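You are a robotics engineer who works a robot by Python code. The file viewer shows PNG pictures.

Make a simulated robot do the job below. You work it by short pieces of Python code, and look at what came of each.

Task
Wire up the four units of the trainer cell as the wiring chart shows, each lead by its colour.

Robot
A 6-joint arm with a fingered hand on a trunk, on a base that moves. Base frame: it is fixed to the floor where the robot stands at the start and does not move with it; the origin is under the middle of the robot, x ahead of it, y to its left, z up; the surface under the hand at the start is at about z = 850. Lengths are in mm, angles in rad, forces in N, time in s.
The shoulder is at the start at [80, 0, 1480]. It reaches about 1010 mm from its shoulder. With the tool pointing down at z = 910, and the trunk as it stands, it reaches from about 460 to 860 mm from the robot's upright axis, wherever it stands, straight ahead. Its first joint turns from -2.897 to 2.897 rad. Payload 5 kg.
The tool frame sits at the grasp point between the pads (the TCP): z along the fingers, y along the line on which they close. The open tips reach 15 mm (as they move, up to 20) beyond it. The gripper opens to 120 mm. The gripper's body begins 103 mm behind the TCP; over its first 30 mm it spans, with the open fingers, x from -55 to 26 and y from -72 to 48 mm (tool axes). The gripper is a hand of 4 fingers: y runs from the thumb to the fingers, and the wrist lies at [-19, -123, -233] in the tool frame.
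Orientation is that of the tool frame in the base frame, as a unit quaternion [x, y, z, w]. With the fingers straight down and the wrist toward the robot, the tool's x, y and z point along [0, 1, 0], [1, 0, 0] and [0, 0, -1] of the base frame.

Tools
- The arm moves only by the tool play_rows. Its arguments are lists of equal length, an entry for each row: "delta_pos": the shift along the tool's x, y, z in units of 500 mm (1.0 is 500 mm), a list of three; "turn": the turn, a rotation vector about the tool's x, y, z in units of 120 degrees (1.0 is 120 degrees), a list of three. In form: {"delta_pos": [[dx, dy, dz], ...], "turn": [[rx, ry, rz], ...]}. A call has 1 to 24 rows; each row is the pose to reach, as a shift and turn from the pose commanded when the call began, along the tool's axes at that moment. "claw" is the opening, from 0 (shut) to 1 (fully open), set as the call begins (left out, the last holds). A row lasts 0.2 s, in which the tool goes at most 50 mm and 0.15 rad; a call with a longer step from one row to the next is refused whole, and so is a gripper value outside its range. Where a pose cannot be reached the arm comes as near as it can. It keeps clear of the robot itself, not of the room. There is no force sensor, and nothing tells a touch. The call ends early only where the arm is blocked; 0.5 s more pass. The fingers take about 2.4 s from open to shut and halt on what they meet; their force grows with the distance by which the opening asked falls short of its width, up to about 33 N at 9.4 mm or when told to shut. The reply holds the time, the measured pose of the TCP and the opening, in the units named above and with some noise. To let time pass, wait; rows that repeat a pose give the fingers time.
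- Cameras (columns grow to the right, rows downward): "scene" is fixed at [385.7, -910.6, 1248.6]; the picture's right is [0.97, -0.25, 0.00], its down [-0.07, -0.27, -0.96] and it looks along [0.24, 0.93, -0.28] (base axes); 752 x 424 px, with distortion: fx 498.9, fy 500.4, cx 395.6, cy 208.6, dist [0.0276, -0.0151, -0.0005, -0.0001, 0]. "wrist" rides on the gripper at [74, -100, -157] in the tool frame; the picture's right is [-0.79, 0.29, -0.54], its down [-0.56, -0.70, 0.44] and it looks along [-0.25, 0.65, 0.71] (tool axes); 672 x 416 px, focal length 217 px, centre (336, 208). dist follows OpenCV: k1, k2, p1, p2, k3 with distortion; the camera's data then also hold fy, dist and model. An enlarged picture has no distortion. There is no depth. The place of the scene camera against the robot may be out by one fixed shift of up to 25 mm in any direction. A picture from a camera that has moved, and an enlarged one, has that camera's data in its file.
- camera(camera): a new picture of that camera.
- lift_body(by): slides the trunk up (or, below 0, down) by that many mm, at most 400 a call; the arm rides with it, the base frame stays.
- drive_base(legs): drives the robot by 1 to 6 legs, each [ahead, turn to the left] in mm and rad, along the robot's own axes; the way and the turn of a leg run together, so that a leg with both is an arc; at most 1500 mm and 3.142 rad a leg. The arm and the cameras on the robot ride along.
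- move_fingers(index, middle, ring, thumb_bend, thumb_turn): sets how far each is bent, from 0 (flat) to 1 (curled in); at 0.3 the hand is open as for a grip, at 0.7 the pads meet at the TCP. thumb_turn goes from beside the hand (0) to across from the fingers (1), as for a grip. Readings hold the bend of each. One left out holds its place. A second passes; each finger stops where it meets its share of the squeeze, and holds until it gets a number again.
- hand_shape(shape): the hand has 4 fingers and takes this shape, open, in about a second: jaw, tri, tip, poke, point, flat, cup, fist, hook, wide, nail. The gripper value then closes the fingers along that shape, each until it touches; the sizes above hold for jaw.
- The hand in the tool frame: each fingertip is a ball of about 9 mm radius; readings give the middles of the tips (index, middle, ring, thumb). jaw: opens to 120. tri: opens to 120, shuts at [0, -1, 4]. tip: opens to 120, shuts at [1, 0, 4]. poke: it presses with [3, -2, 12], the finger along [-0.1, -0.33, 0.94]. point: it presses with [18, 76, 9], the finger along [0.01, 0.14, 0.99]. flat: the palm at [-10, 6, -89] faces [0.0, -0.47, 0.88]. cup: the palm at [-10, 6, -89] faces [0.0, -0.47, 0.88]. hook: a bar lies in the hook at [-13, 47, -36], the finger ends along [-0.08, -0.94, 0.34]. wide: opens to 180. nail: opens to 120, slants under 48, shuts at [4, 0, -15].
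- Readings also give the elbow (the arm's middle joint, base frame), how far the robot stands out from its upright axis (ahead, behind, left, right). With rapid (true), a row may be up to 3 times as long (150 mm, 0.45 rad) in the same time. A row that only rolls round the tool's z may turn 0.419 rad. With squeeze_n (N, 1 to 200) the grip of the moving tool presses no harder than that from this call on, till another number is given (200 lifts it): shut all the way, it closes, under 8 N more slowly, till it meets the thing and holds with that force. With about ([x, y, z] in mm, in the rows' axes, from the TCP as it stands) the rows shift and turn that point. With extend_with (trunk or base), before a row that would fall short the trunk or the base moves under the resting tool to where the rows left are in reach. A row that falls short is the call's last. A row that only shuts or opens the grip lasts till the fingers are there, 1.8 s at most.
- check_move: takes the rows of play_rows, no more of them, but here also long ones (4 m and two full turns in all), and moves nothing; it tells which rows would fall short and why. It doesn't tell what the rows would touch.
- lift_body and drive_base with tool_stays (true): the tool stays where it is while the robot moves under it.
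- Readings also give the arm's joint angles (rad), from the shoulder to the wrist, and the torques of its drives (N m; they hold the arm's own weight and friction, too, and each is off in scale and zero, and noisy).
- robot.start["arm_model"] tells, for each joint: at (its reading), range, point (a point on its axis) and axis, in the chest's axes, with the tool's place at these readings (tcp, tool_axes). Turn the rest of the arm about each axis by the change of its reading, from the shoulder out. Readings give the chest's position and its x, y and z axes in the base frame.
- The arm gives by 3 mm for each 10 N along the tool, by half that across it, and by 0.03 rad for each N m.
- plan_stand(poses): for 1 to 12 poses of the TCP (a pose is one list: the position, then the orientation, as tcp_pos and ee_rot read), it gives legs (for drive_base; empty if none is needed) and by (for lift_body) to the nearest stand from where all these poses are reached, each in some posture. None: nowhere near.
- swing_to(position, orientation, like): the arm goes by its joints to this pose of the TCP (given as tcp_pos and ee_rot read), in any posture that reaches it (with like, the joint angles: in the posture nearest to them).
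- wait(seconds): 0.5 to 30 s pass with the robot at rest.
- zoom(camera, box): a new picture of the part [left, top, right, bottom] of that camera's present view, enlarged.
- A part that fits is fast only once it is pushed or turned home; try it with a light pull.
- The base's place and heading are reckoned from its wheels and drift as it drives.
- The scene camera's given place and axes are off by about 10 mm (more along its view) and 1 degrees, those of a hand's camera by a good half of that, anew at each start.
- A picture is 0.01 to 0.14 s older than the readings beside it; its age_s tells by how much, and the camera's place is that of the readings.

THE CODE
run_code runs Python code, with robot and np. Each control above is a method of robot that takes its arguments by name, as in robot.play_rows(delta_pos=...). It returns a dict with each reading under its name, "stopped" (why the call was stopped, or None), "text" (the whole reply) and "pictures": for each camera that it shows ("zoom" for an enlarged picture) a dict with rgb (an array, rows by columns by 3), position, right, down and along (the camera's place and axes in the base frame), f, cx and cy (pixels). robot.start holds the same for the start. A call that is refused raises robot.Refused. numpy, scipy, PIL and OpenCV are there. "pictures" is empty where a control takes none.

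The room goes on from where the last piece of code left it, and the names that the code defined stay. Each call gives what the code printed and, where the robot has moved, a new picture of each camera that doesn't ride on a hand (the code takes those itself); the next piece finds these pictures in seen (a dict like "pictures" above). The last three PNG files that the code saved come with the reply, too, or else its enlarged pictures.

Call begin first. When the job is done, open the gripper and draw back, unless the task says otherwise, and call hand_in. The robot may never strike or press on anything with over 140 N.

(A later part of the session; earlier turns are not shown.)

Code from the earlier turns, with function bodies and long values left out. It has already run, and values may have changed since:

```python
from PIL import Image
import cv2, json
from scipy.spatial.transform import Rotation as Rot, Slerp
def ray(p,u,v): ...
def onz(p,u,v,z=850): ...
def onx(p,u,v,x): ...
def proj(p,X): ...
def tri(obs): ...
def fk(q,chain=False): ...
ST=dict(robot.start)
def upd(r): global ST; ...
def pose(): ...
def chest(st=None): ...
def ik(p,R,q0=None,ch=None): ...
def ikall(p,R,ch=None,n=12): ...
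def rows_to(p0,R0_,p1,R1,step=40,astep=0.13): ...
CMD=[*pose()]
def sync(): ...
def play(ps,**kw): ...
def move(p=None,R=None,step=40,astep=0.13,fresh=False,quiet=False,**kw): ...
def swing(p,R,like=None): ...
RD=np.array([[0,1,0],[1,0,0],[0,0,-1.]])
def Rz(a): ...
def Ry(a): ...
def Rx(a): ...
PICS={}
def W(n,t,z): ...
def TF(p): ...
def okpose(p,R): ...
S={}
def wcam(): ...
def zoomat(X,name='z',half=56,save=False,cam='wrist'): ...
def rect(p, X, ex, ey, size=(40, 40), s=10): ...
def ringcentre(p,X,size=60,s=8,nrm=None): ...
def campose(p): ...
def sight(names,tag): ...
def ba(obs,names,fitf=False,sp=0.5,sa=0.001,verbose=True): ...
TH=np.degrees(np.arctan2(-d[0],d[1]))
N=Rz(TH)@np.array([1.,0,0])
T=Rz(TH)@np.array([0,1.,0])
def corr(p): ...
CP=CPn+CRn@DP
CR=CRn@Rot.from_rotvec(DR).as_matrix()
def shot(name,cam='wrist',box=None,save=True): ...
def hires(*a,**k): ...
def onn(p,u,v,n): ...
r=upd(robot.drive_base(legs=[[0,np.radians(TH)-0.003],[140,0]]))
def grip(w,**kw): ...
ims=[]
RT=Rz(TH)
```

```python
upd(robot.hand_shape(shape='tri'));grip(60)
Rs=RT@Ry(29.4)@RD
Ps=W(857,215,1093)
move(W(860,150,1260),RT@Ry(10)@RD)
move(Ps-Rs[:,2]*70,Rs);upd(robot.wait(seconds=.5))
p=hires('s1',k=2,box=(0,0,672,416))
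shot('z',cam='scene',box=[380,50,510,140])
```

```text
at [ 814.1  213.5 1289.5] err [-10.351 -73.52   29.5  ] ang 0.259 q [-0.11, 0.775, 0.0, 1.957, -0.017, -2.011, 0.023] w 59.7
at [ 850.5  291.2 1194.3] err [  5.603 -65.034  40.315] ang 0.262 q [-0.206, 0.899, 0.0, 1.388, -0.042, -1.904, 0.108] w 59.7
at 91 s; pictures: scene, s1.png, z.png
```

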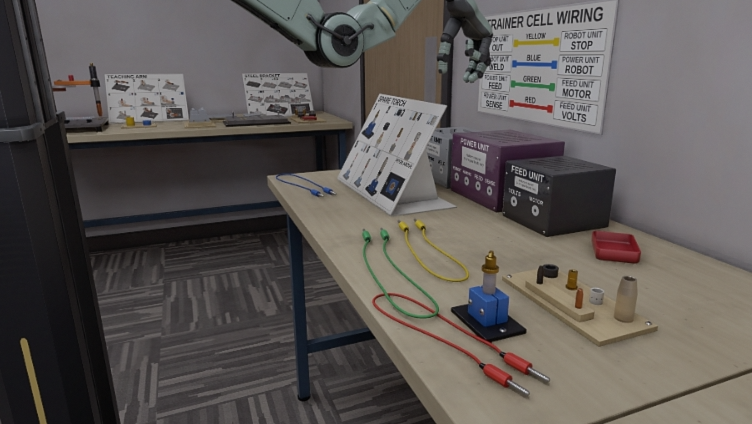

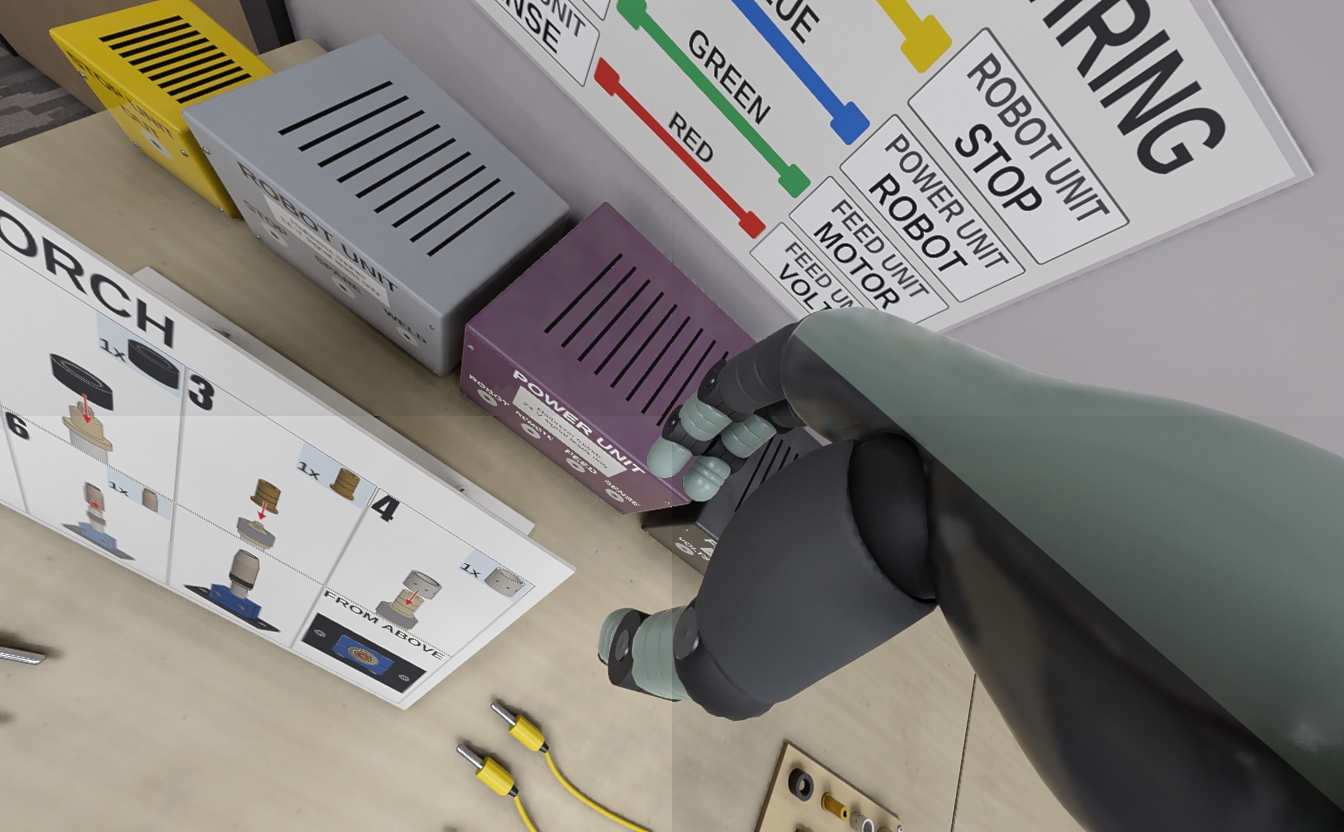

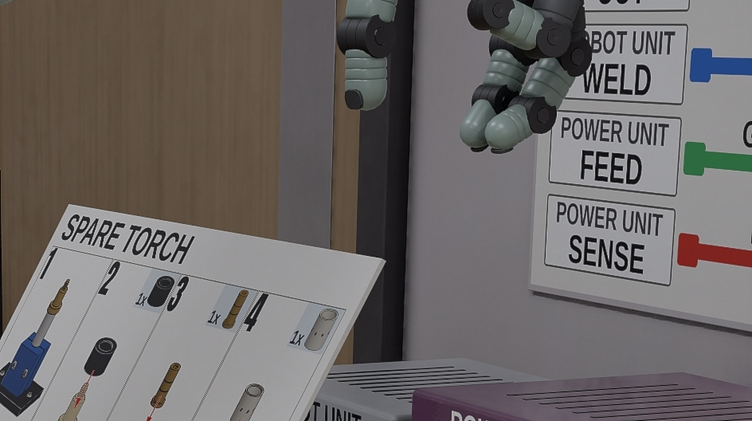

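```python
class Halt(Exception): pass
def checkpath(ps,q0=None,ch=None,margin=0.02):
    q=np.array(ST['joint angles']) if q0 is None else q0;qs=[]
    for i,(p,R) in enumerate(ps):
        q2,e=ik(p,R,q,ch)
        if e>1 or np.abs(q2-q).max()>0.7: return False,(i,round(e,1),q2)
        q=q2;qs.append(q)
    return True,qs
def move(p=None,R=None,step=40,astep=0.13,fresh=False,quiet=False,tol=8,check=True,**kw):
    if fresh: sync()
    p=CMD[0] if p is None else np.array(p,float);R=CMD[1] if R is None else R
    ps=rows_to(CMD[0],CMD[1],p,R,step,astep)
    if check:
        ok,info=checkpath(ps)
        if not ok: raise Halt('path not reachable %s of %d'%(info,len(ps)))
    r=play(ps,**kw)
    pp,RR=pose();ae=np.linalg.norm(Rot.from_matrix(RR@R.T).as_rotvec())
    if not quiet: print('at',TF(pp),'err',TF(pp-p),'ang %.3f'%ae,'q',ST['joint angles'],'w',ST['grip_width'])
    if r['stopped'] or np.linalg.norm(pp-p)>tol or ae>0.08:
        print(r['text']);sync();raise Halt('fell short')
    return r
sync()
move(Ps-Rs[:,2]*60,Rs);upd(robot.wait(seconds=.5))
p=hires('s2',k=2,box=(0,0,672,416))
shot('z',cam='scene',box=[380,50,510,140])
```

```text
at [ 888.677  216.52  1145.4  ] err [2.223 1.52  0.127] ang 0.006 q [-0.288, 1.07, 0.0, 0.881, -0.035, -1.827, 0.274] w 59.7
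at 92 s; pictures: scene, s2.png, z.png
```

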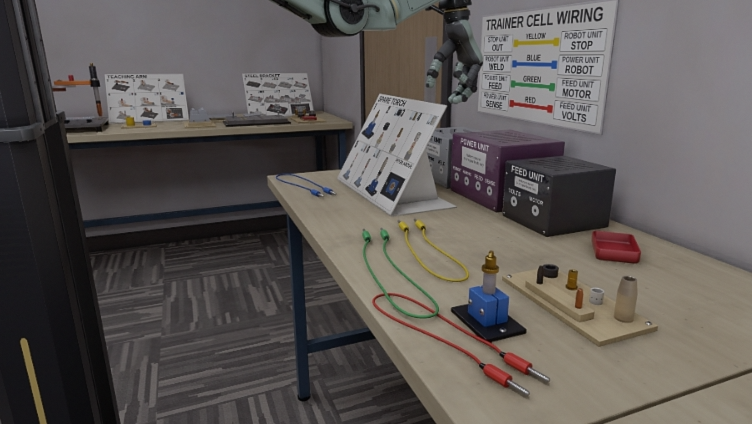

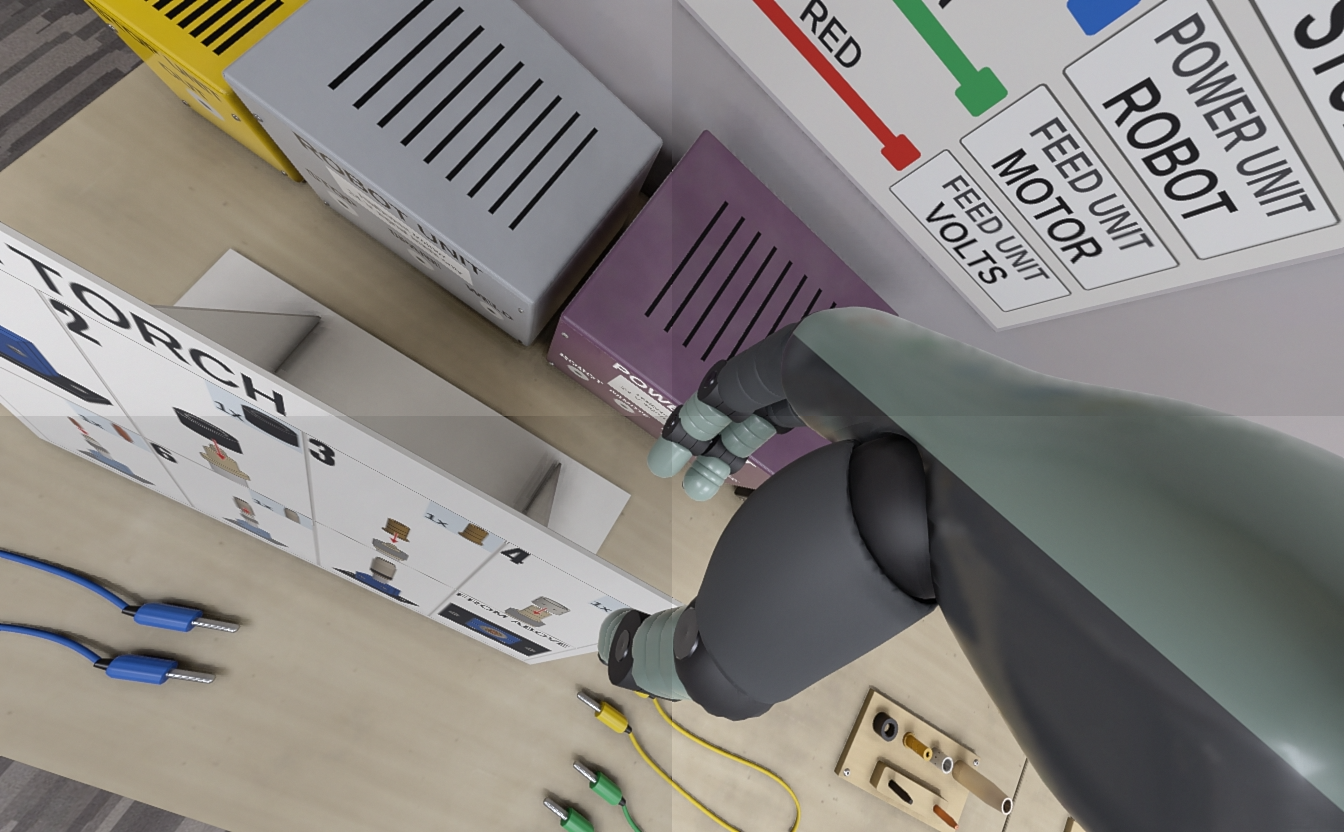

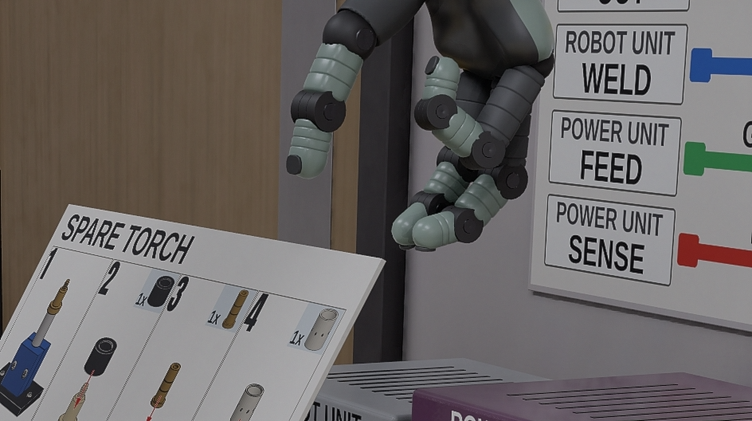

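```python
def sz(name,box): return shot(name,cam='scene',box=box,save=False)['rgb']
BOXS=[330,80,490,230]
ref=sz('ref',BOXS)
move(Ps+Rs[:,2]*0,Rs,step=15)
grip(20);
im1=sz('x',BOXS)
grip(0,squeeze_n=6);upd(robot.wait(seconds=1.5));print(ST['grip_width'],ST['fingertips'],TF(pose()[0]),ST['joint torques'])
im2=sz('x',BOXS)
def diffim(a,b):
    ga=cv2.cvtColor(a,cv2.COLOR_RGB2GRAY);gb=cv2.cvtColor(b,cv2.COLOR_RGB2GRAY)
    return np.dstack([ga,gb,gb])
Image.fromarray(np.hstack([im2,diffim(ref,im2)])).save('r.png')
shot('w',box=[200,200,424,340])
```

```text
at [ 859.295  217.785 1091.8  ] err [ 2.295  2.785 -1.2  ] ang 0.005 q [-0.3, 0.918, 0.0, 1.035, -0.037, -1.824, 0.288] w 59.7
0.5 [[11.3, 4.1, 4.7], [-11.4, 4.9, 4.1], [-33.1, -4.9, -78.0], [0.4, -13.6, 2.8]] [ 859.247  217.489 1092.7  ] [-1.41, 23.83, 0.42, 7.02, -0.21, 0.36, 0.42]
at 99 s; pictures: scene, r.png, w.png
```

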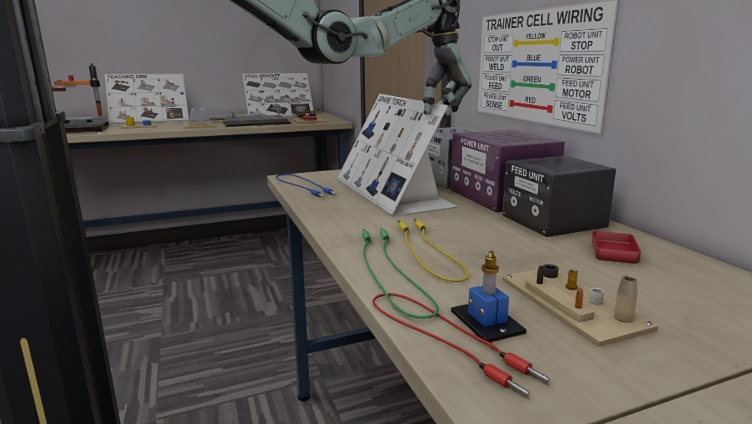

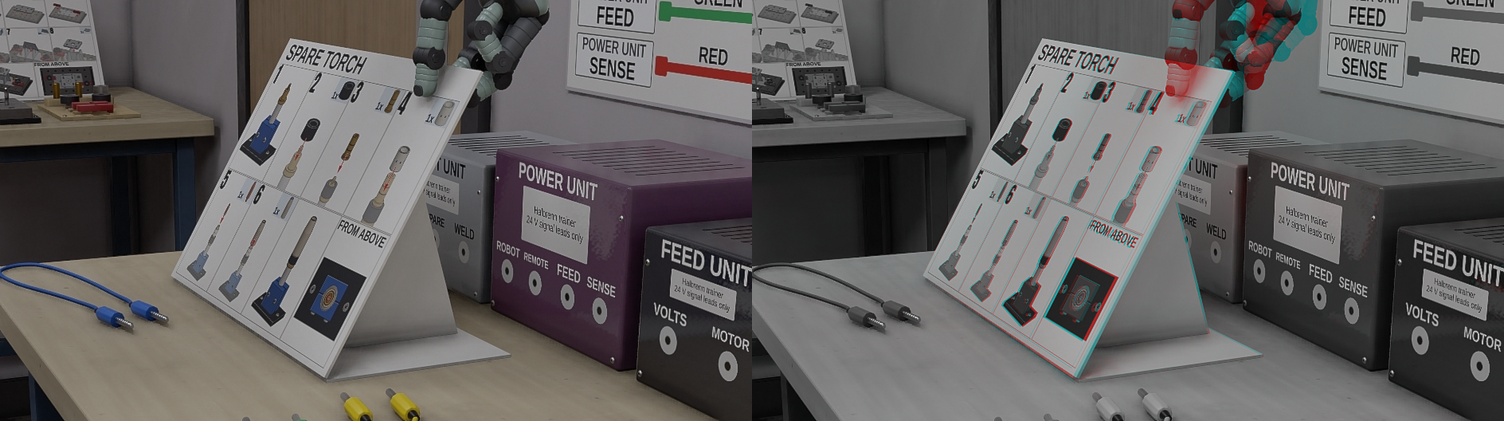

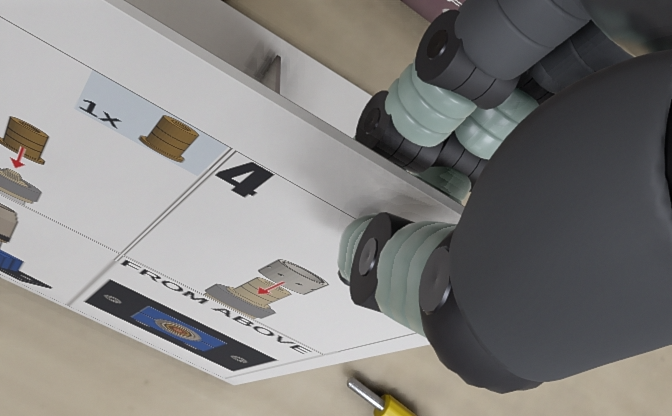

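```python
grip(50,squeeze_n=200);upd(robot.wait(seconds=.5))
move(Ps-Rs[:,2]*70,Rs,step=20)
move(W(880,60,1230),RT@Ry(10)@RD)
maps=[]
for i,(P,Rt) in enumerate([(W(820,-100,1250),RT@Ry(5)@RD),(W(780,-350,1250),RT@Rz(-10)@Ry(5)@RD),(W(640,-560,1250),RT@Rz(-40)@Ry(0)@RD)]):
    print(okpose(P,Rt)[:2])
    try:
        move(P,Rt)
    except Halt as e: print(e);continue
    upd(robot.wait(seconds=.5));maps.append(hires('m%d'%i,k=2))
```

```text
at [ 894.611  216.865 1153.3  ] err [ 3.247  1.865 -0.685] ang 0.005 q [-0.286, 1.094, 0.0, 0.85, -0.033, -1.815, 0.274] w 49.8
at [ 881.244   59.76  1227.8  ] err [ 1.244 -0.24  -2.2  ] ang 0.006 q [-0.075, 0.855, 0.0, 1.59, -0.035, -1.97, 0.054] w 49.7
(18.857124415530173, array([ 0.232,  0.751,  0.   ,  1.844,  0.147, -2.007, -0.135]))
path not reachable (1, 5.8, array([ 0.038,  0.811,  0.   ,  1.713,  0.024, -2.007, -0.027])) of 5
(8.800128392363891e-13, array([ 0.649,  0.876,  0.   ,  1.604,  0.267, -1.96 , -0.312]))
path not reachable (1, 3.0, array([ 0.05 ,  0.826,  0.   ,  1.673,  0.011, -2.007, -0.016])) of 11
(4.0313853538908713e-13, array([ 0.999,  0.877,  0.   ,  1.561,  0.187, -1.81 , -0.202]))
path not reachable (1, 9.0, array([ 0.038,  0.797,  0.   ,  1.717, -0.025, -2.007,  0.019])) of 17
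at 103 s; pictures: scene
```

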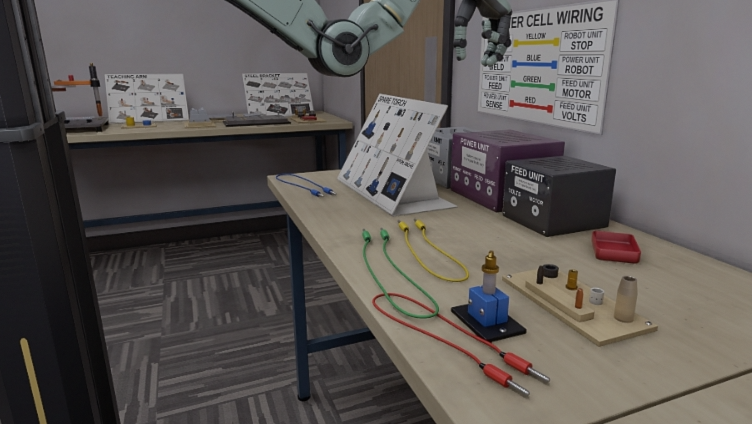

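```python
r=upd(robot.lift_body(by=75));sync();print(r['text'])
move(W(860,20,1240),RT@Ry(-5)@RD)
for i,(P,Rt) in enumerate([(W(820,-100,1220),RT@Ry(0)@RD),(W(780,-350,1230),RT@Rz(-10)@Ry(0)@RD),(W(640,-560,1280),RT@Rz(-40)@Ry(-10)@RD)]):
    try:
        move(P,Rt)
    except Halt as e: print(e);continue
    upd(robot.wait(seconds=.5));maps.append(hires('m%d'%i,k=2))
```

```text
clock: 104.8
tcp_pos: [858.7, 201.8, 1302.9]
ee_rot: [0.646, 0.759, -0.065, -0.057]
grip_width: 49.7
shape: tri
bend: [0.53, 0.53, 0.95, 0.53, 1.0]
fingertips: [[10.3, 33.5, 5.3], [-11.3, 34.3, 4.8], [-33.7, -8.6, -64.3], [0.1, -35.0, 3.2]]
joint angles: [-0.077, 0.86, 0.0, 1.583, -0.037, -1.972, 0.054]
joint torques: [-0.89, 23.82, 0.51, 6.6, -0.21, 0.8, 0.42]
elbow: [539.2, 111.2, 1318.3]
trunk travel left (down, up): [-834.0, 6.0]
robot x, y, heading: [136.2, 26.7, 0.158]
stands out: [824.0, 296.0, 338.0, 338.0]
chest position: [137.7, 21.8, 1554.2]
chest axes: [[0.9876, 0.1569, -0.0002], [-0.1569, 0.9876, 0.0], [0.0002, 0.0, 1.0]]
at [ 860.753   21.266 1240.5  ] err [0.753 1.266 0.5  ] ang 0.003 q [-0.01, 0.555, 0.0, 1.876, -0.007, -1.7, 0.005] w 49.8
at [ 818.985  -97.647 1219.2  ] err [-1.015  2.353 -0.8  ] ang 0.005 q [0.236, 0.529, 0.0, 1.895, 0.147, -1.789, -0.162] w 49.8
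at [ 778.334 -350.197 1229.3  ] err [-1.666 -0.197 -0.7  ] ang 0.003 q [0.668, 0.67, 0.0, 1.649, 0.295, -1.731, -0.365] w 49.8
at [ 640.169 -559.012 1280.1  ] err [0.169 0.988 0.1  ] ang 0.006 q [1.018, 0.691, 0.0, 1.705, 0.234, -1.604, -0.223] w 49.8
at 114 s; pictures: scene, m0.png, m1.png, m2.png
```

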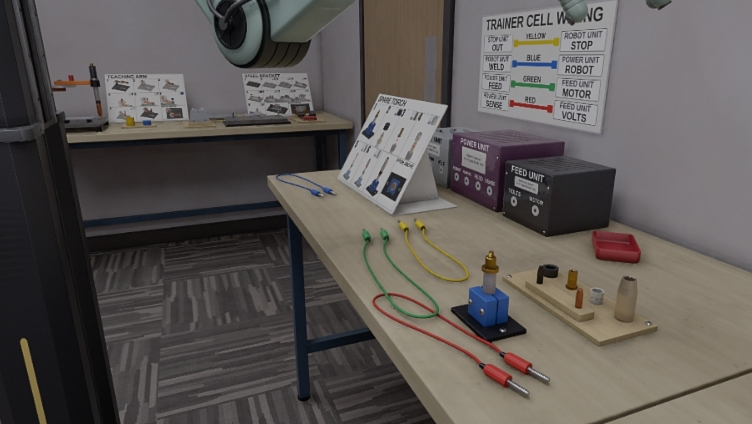

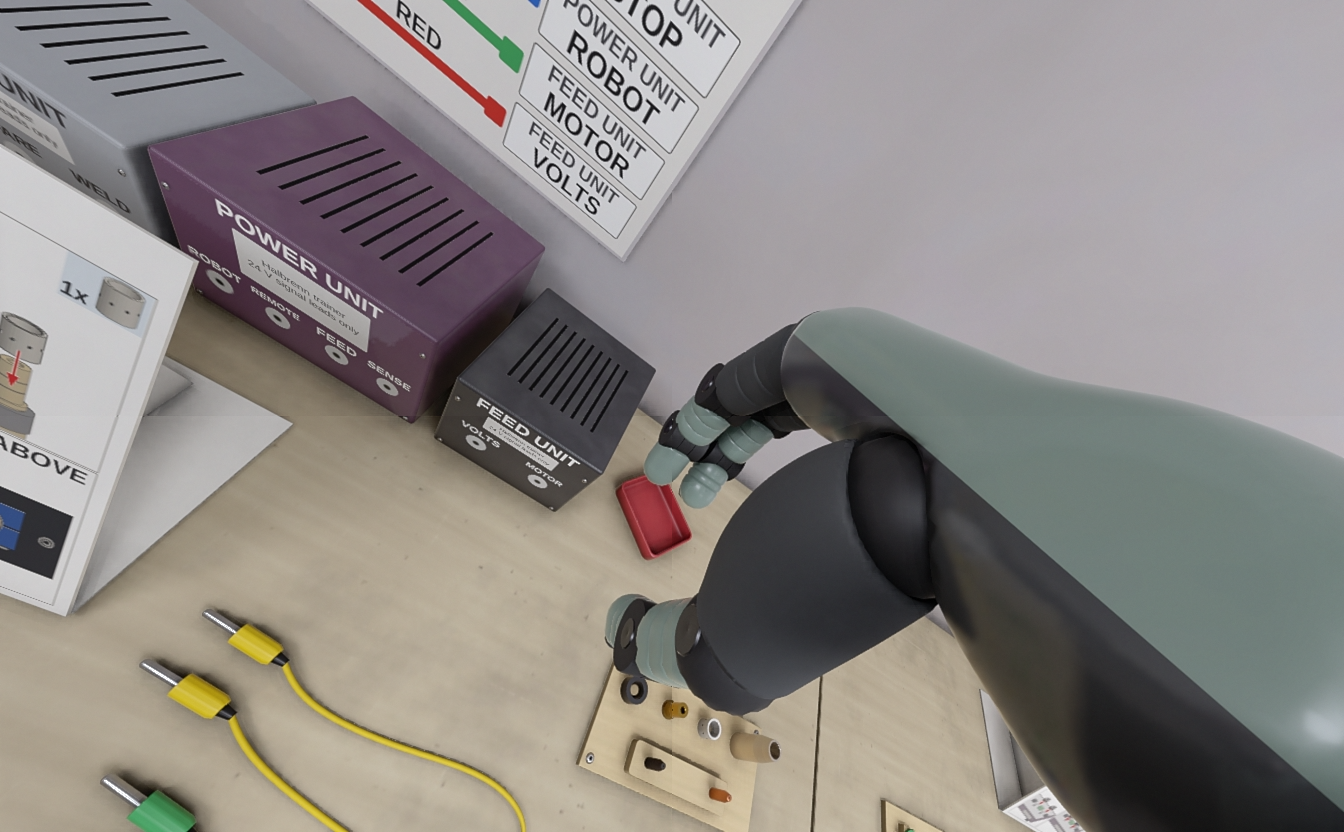

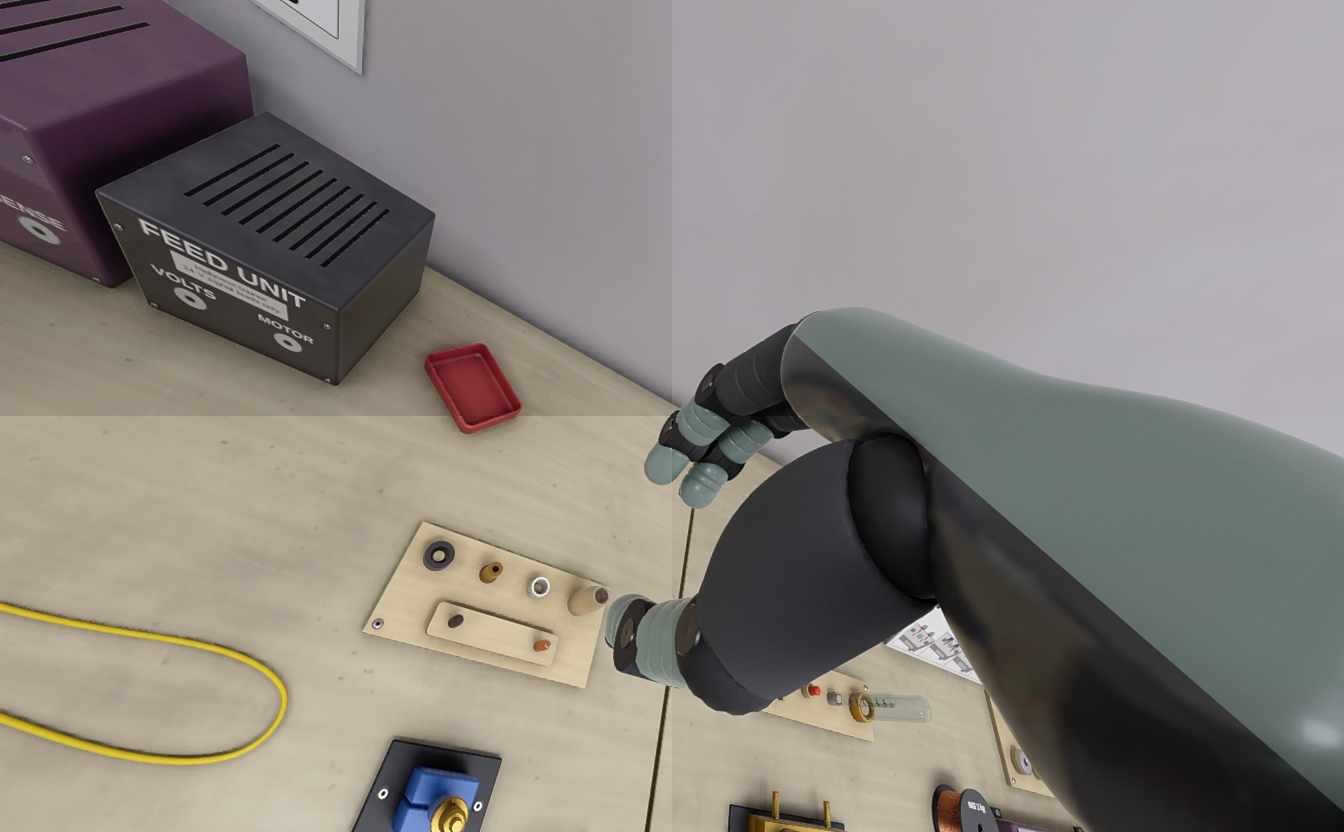

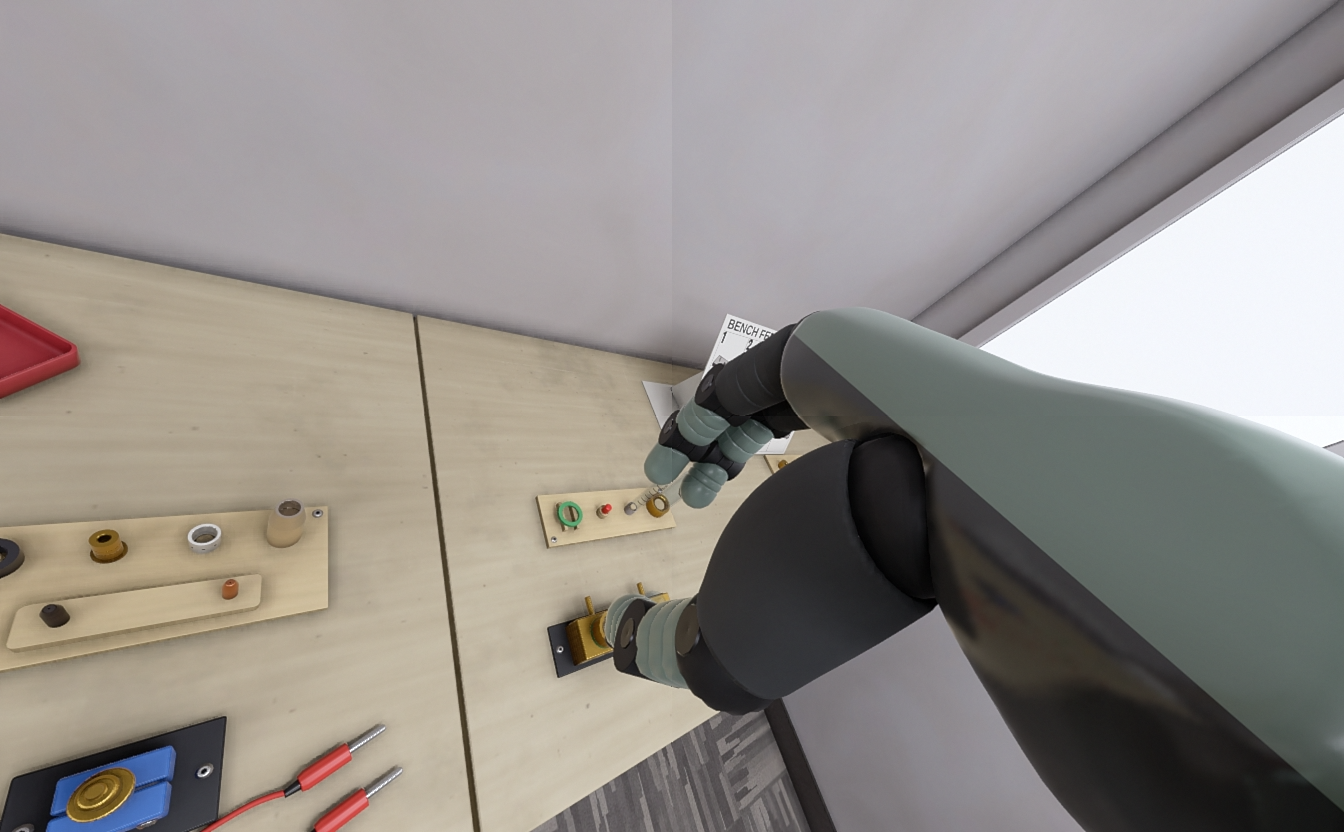

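```python
def topmap(p,n0,n1,t0,t1,s=1.0,z=852,grid=100,mask=True):
    c=W((n0+n1)/2,(t0+t1)/2,z)
    im=rect(p,c,-T,-N,(t1-t0,n1-n0),s).copy()
    if grid:
        for n in range(int(np.ceil(n0/grid)*grid),int(n1),grid):
            y=int((n1-n)*s);cv2.line(im,(0,y),(im.shape[1],y),(0,255,255),1);cv2.putText(im,str(n),(2,y-2),0,.4,(255,0,255),1)
        for t in range(int(np.ceil(t0/grid)*grid),int(t1),grid):
            x=int((t1-t)*s);cv2.line(im,(x,0),(x,im.shape[0]),(0,255,255),1);cv2.putText(im,str(t),(x+2,12),0,.4,(255,0,255),1)
    return im
Image.fromarray(np.vstack([topmap(PICS['m1'],450,1300,-1100,300),topmap(PICS['m2'],450,1300,-1100,300)])).save('r.png')
Image.fromarray(np.vstack([topmap(PICS['s1'],450,1300,-600,800),topmap(PICS['a2'],450,1300,-600,800)])).save('r2.png')
```

```text
at 114 s; pictures: r.png, r2.png
```

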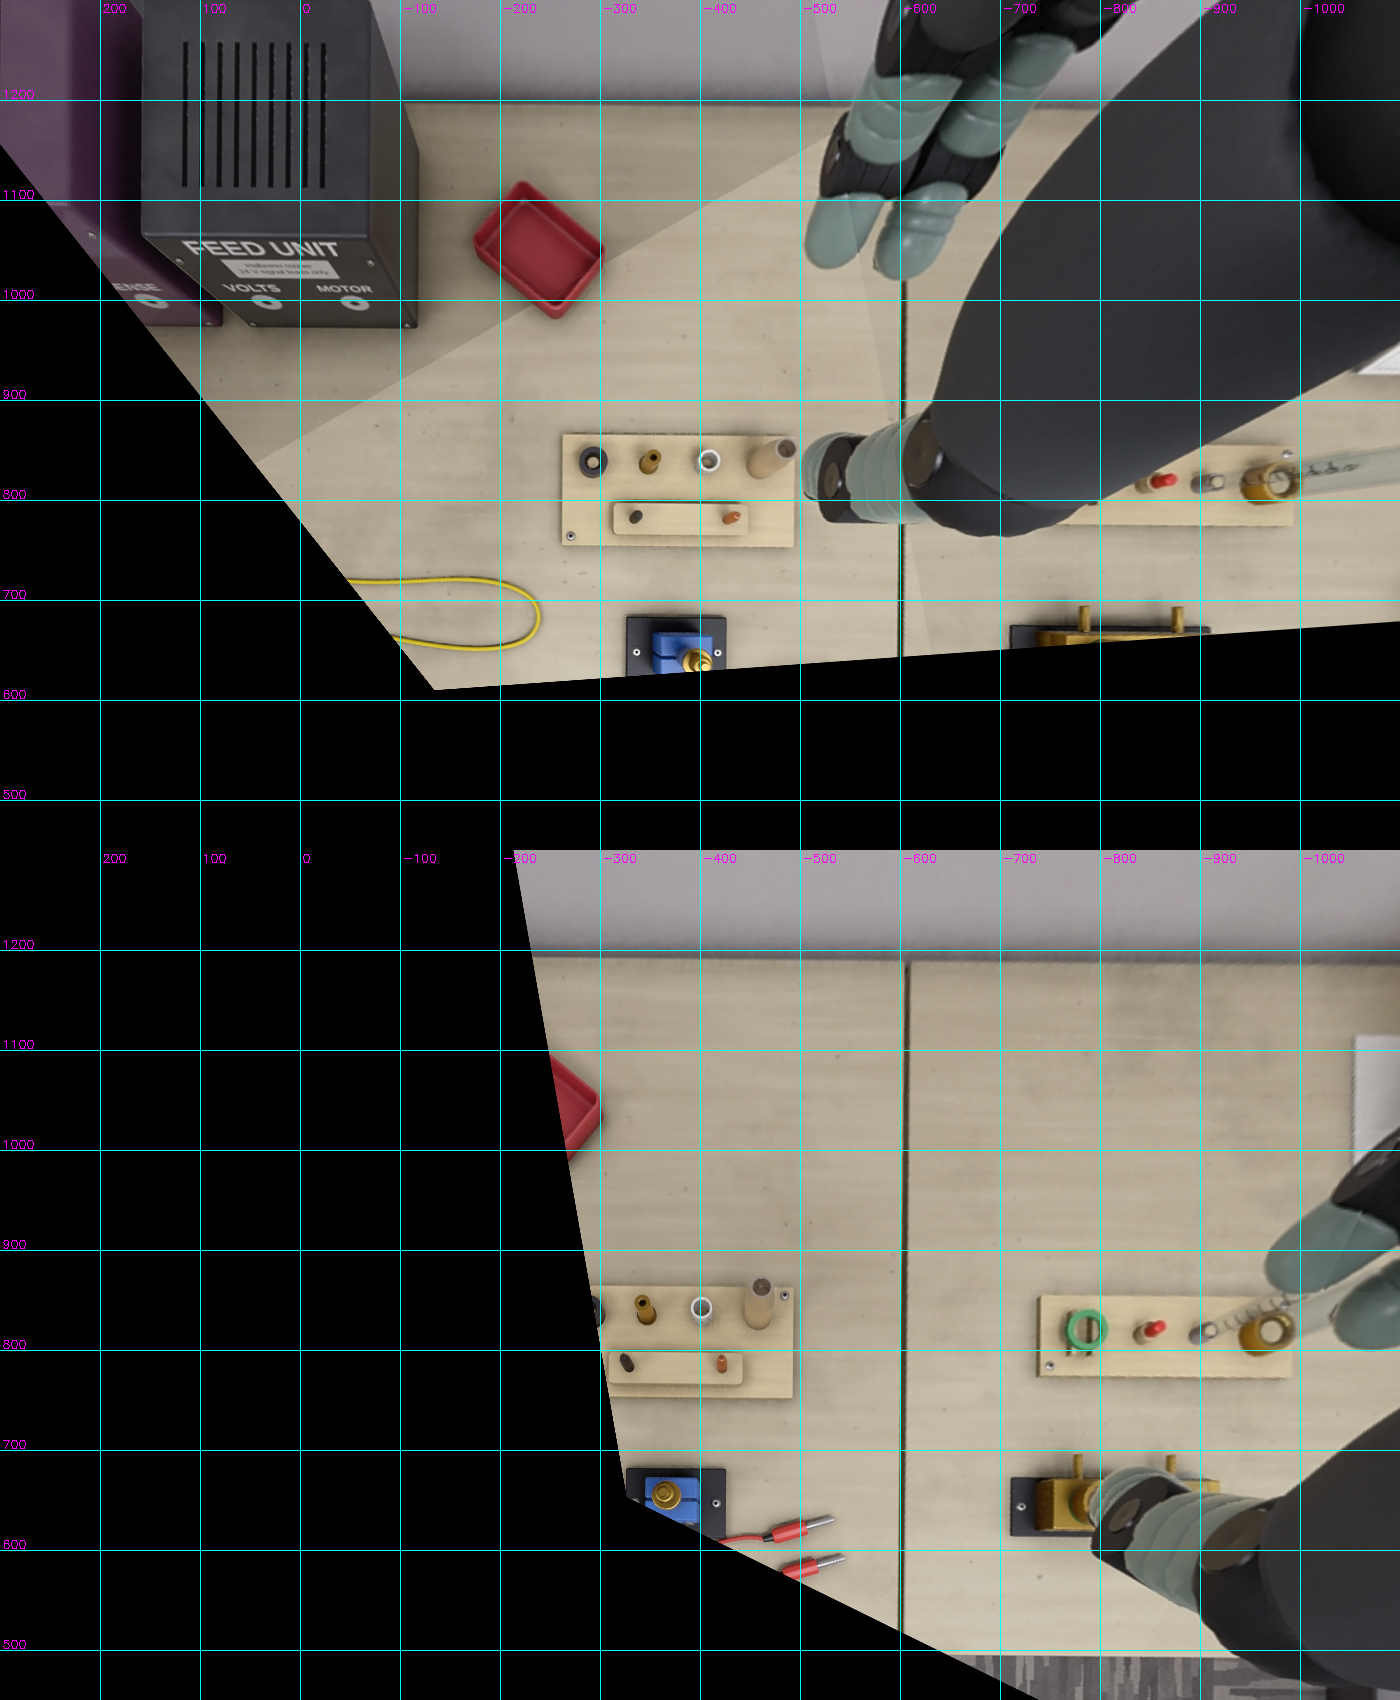

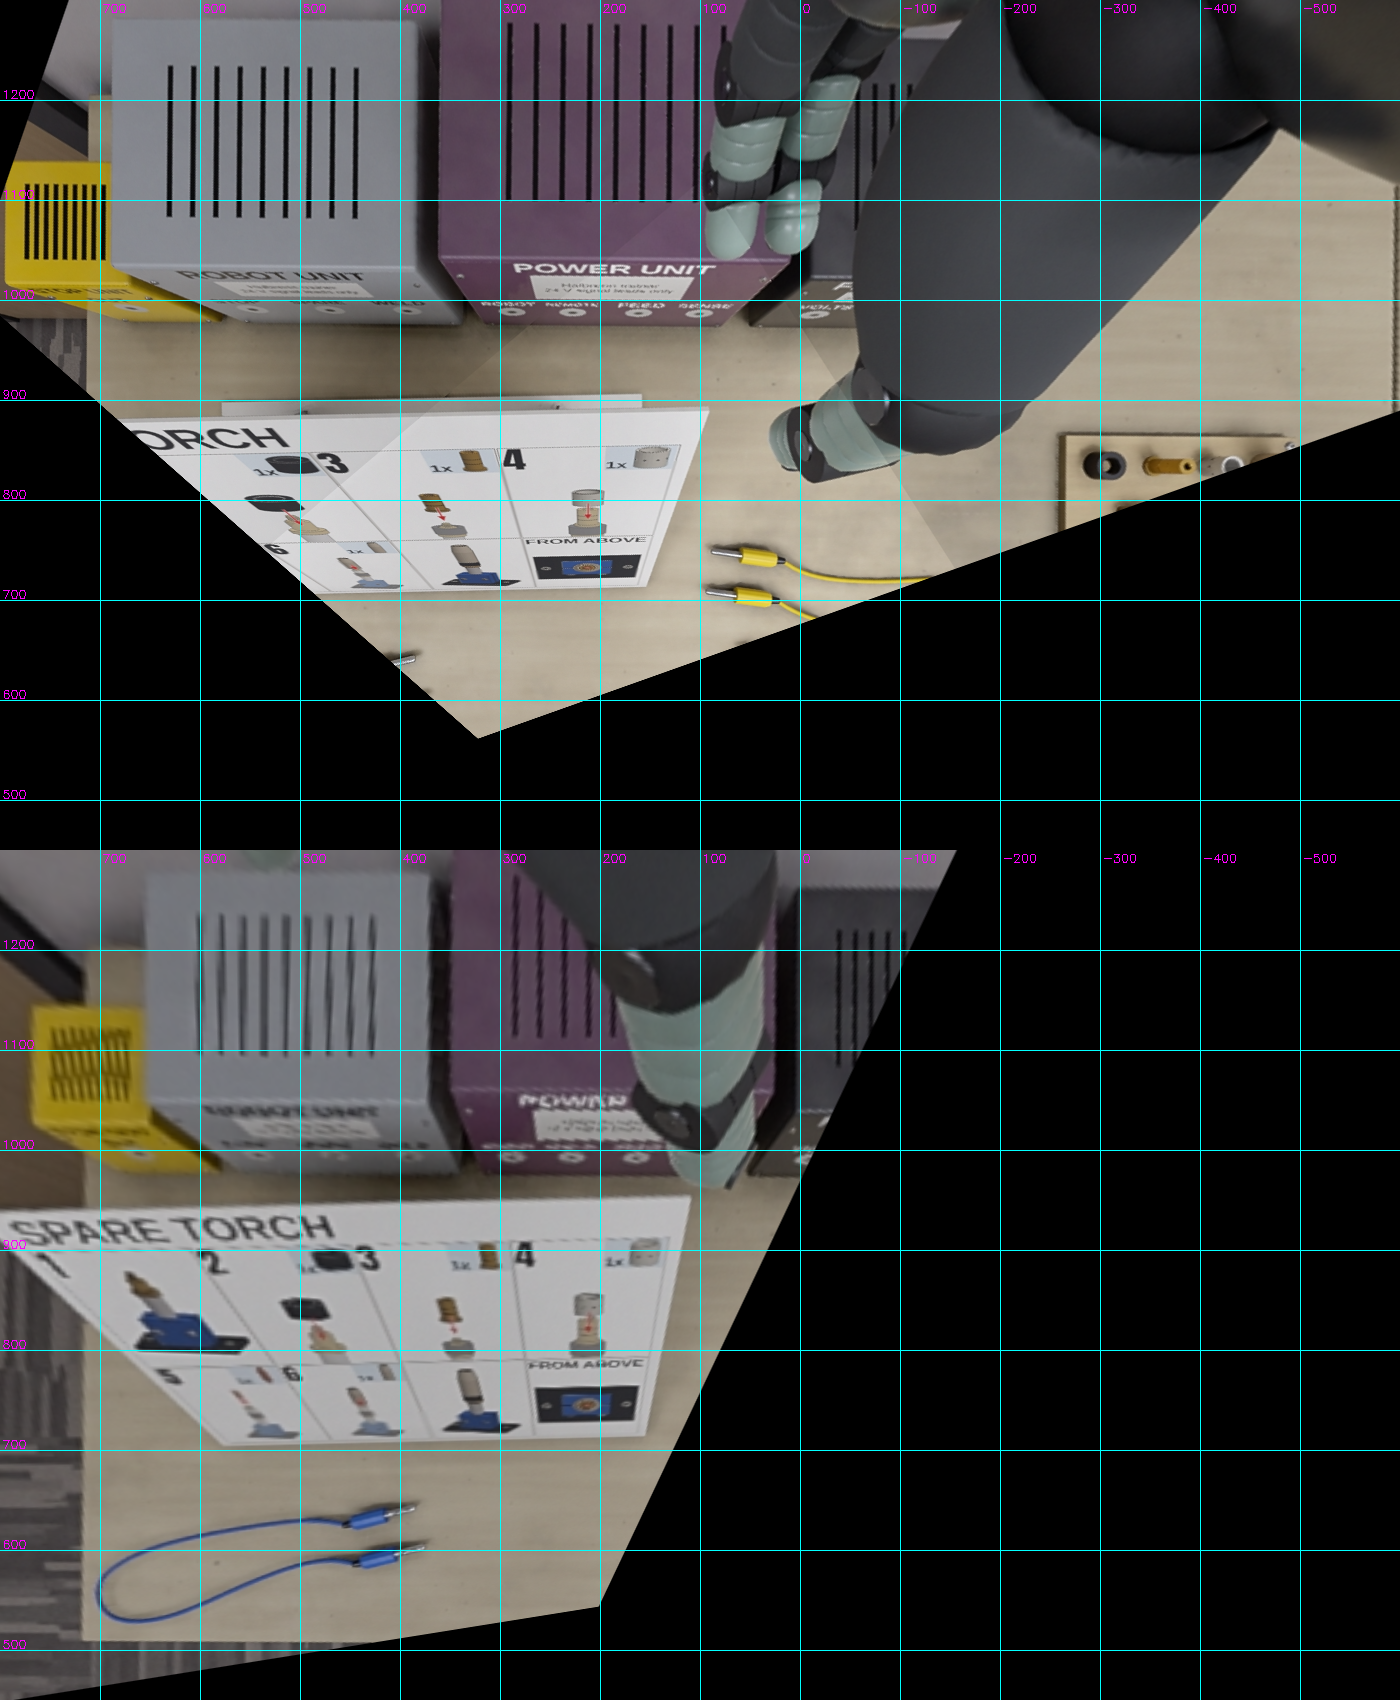

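```python
def trypath(wps,ch=None,q0=None,start=None):
    p,R=start or CMD;ps=[]
    for P,Rt in wps:
        ps+=rows_to(p,R,P,Rt);p,R=np.array(P,float),Rt
    ok,info=checkpath(ps,q0,ch)
    return (ok,info[-1] if ok else (info,len(ps)))
wps=[(W(720,-300,1200),RT@Rz(20)@Ry(-10)@RD),(W(620,-200,1120),RT@Rz(80)@Ry(0)@RD)]
print(trypath(wps))
for P,Rt in wps: move(P,Rt)
upd(robot.wait(seconds=.5));p=hires('m3',k=2)
Image.fromarray(np.hstack([topmap(p,-200,800,-700,500,s=.7),topmap(p,-200,800,-700,500,s=.7,z=250)])).save('r.png')
```

```text
(False, ((12, 6.8, array([ 0.783,  0.482,  0.   ,  1.719,  0.855, -2.007, -1.148])), 18))
at [ 718.373 -301.77  1201.4  ] err [-1.627 -1.77   1.4  ] ang 0.005 q [0.805, 0.51, 0.0, 1.77, 0.759, -1.798, -0.791] w 49.8
Traceback (most recent call last):
  File "code27", line 10, in <module>
    for P,Rt in wps: move(P,Rt)
                     ~~~~^^^^^^
  File "code22", line 16, in move
    if not ok: raise Halt('path not reachable %s of %d'%(info,len(ps)))
               ^^^^^^^^^^^^^^^^^^^^^^^^^^^^^^^^^^^^^^^^^^^^^^^^^^^^^^^^
Halt: path not reachable (3, 6.7, array([ 0.783,  0.482,  0.   ,  1.719,  0.854, -2.007, -1.148])) of 9
at 116 s; pictures: scene
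```

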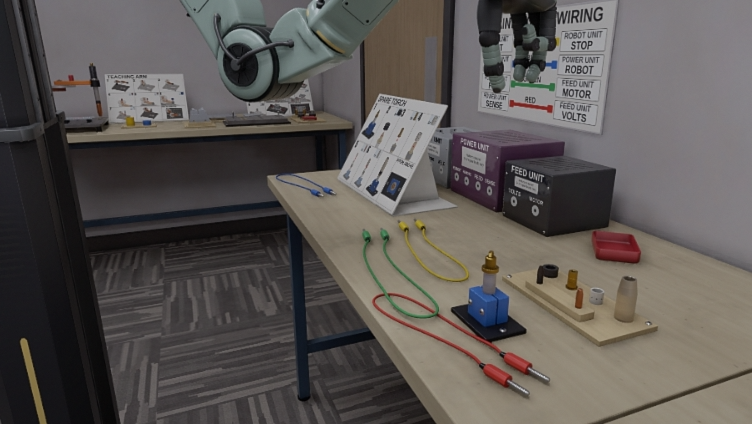

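```python
def camat(p,R):
    Rc=R@CR;return dict(position=p+R@CP,right=Rc[:,0],down=Rc[:,1],along=Rc[:,2],f=216.9,cx=336.,cy=208.)
res=[]
for n in (650,720):
 for t in (-100,-250):
  for z in (1080,1150):
   for yaw in (50,70,90):
    for pit in (0,-15,-30):
     for rol in (0,-15):
      P=W(n,t,z);Rt=RT@Rz(yaw)@Ry(pit)@Rx(rol)@RD
      c=camat(P,Rt);X=W(400,200,300);uv=proj(c,X)
      if (X-c['position'])@c['along']>0 and 0<uv[0]<280 and 0<uv[1]<410:
        q,e=ik(P,Rt)
        if e<1: res.append((n,t,z,yaw,pit,rol,uv.round(),q))
for r in res: print(r)
```

```text
(650, -100, 1080, 50, 0, 0, array([109., 251.]), array([ 0.505,  0.188,  0.   ,  1.955,  0.679, -1.916, -1.071]))
(650, -100, 1080, 50, 0, -15, array([ 22., 197.]), array([ 0.474,  0.05 ,  0.   ,  2.122,  0.582, -1.734, -1.212]))
(650, -100, 1080, 50, -15, 0, array([ 28., 317.]), array([ 0.639,  0.134,  0.   ,  1.9  ,  0.944, -1.81 , -1.167]))
(650, -100, 1080, 70, 0, -15, array([ 94., 180.]), array([ 0.514,  0.146,  0.   ,  2.002,  0.73 , -1.913, -1.491]))
(650, -100, 1080, 70, -15, -15, array([  5., 235.]), array([ 0.646,  0.137,  0.   ,  1.887,  1.003, -1.865, -1.532]))
(650, -100, 1080, 70, -30, 0, array([  6., 364.]), array([ 0.696,  0.28 ,  0.   ,  1.541,  1.236, -1.987, -1.464]))
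(650, -100, 1150, 50, 0, -15, array([ 26., 205.]), array([ 0.474,  0.155,  0.   ,  2.236,  0.614, -1.915, -1.085]))
(650, -100, 1150, 50, -15, 0, array([ 31., 327.]), array([ 0.639,  0.21 ,  0.   ,  2.025,  0.994, -1.924, -0.993]))
(650, -100, 1150, 70, -15, -15, array([  1., 246.]), array([ 0.646,  0.211,  0.   ,  2.014,  1.065, -1.967, -1.349]))
(650, -250, 1080, 50, 0, 0, array([113., 208.]), array([ 0.764,  0.391,  0.   ,  1.653,  0.715, -1.985, -1.324]))
(650, -250, 1080, 50, 0, -15, array([ 31., 144.]), array([ 0.774,  0.251,  0.   ,  1.857,  0.692, -1.833, -1.458]))
(650, -250, 1080, 50, -15, 0, array([ 42., 263.]), array([ 0.873,  0.378,  0.   ,  1.551,  0.973, -1.926, -1.384]))
(650, -250, 1080, 70, 0, -15, array([121., 143.]), array([ 0.78 ,  0.352,  0.   ,  1.705,  0.771, -2.004, -1.738]))
(650, -250, 1080, 70, -15, -15, array([ 47., 190.]), array([ 0.877,  0.384,  0.   ,  1.534,  1.018, -1.989, -1.748]))
(650, -250, 1150, 50, 0, -15, array([ 34., 155.]), array([ 0.774,  0.337,  0.   ,  1.962,  0.736, -1.978, -1.326]))
(720, -100, 1080, 50, 0, 0, array([ 75., 254.]), array([ 0.435,  0.327,  0.   ,  1.752,  0.645, -1.828, -1.061]))
(720, -100, 1080, 70, 0, 0, array([133., 223.]), array([ 0.429,  0.426,  0.   ,  1.596,  0.71 , -1.976, -1.349]))
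(720, -100, 1080, 70, 0, -15, array([ 60., 168.]), array([ 0.44 ,  0.285,  0.   ,  1.807,  0.694, -1.829, -1.479]))
(720, -100, 1080, 70, -15, 0, array([ 68., 279.]), array([ 0.534,  0.417,  0.   ,  1.49 ,  0.968, -1.921, -1.41 ]))
(720, -100, 1080, 90, 0, -15, array([132., 165.]), array([ 0.445,  0.387,  0.   ,  1.65 ,  0.767, -1.998, -1.763]))
(720, -100, 1080, 90, -15, -15, array([ 61., 214.]), array([ 0.538,  0.423,  0.   ,  1.472,  1.01 , -1.985, -1.775]))
(720, -100, 1150, 50, 0, 0, array([ 82., 261.]), array([ 0.435,  0.408,  0.   ,  1.856,  0.684, -1.973, -0.942]))
(720, -100, 1150, 70, 0, -15, array([ 61., 177.]), array([ 0.44 ,  0.368,  0.   ,  1.912,  0.736, -1.971, -1.349]))
(720, -250, 1080, 50, 0, 0, array([ 82., 209.]), array([ 0.678,  0.516,  0.   ,  1.445,  0.681, -1.871, -1.316]))
(720, -250, 1080, 70, 0, 0, array([153., 189.]), array([ 0.656,  0.624,  0.   ,  1.256,  0.682, -2.003, -1.626]))
(720, -250, 1080, 70, 0, -15, array([ 92., 130.]), array([ 0.69 ,  0.474,  0.   ,  1.509,  0.735, -1.894, -1.729]))
(720, -250, 1080, 70, -15, 0, array([100., 237.]), array([ 0.741,  0.668,  0.   ,  1.059,  0.913, -1.979, -1.694]))
(720, -250, 1080, 70, -15, -15, array([  7., 177.]), array([ 0.782,  0.504,  0.   ,  1.339,  0.983, -1.872, -1.763]))
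(720, -250, 1080, 70, -30, 0, array([ 16., 301.]), array([ 0.804,  0.752,  0.   ,  0.748,  1.1  , -1.96 , -1.832]))
(720, -250, 1150, 50, 0, 0, array([ 87., 218.]), array([ 0.678,  0.579,  0.   ,  1.553,  0.723, -2.002, -1.198]))
(720, -250, 1150, 50, -15, 0, array([  2., 278.]), array([ 0.777,  0.545,  0.   ,  1.489,  0.984, -1.912, -1.241]))
(720, -250, 1150, 70, -15, -15, array([  4., 190.]), array([ 0.782,  0.549,  0.   ,  1.473,  1.038, -1.967, -1.602]))
at 116 s; pictures: none, as the robot has not moved
```

```python
move(W(720,-100,1080),RT@Rz(70)@RD)
upd(robot.wait(seconds=.5));p=hires('m3',k=2);print(ST['stands out'])
Image.fromarray(np.hstack([topmap(p,-200,800,-700,500,s=.7),topmap(p,-200,800,-700,500,s=.7,z=250)])).save('r.png')
```

```text
at [ 719.185 -100.049 1078.8  ] err [-0.815 -0.049 -1.2  ] ang 0.004 q [0.428, 0.422, 0.0, 1.597, 0.709, -1.974, -1.347] w 49.8
[648.0, 296.0, 338.0, 338.0]
at 119 s; pictures: scene, m3.png, r.png
```

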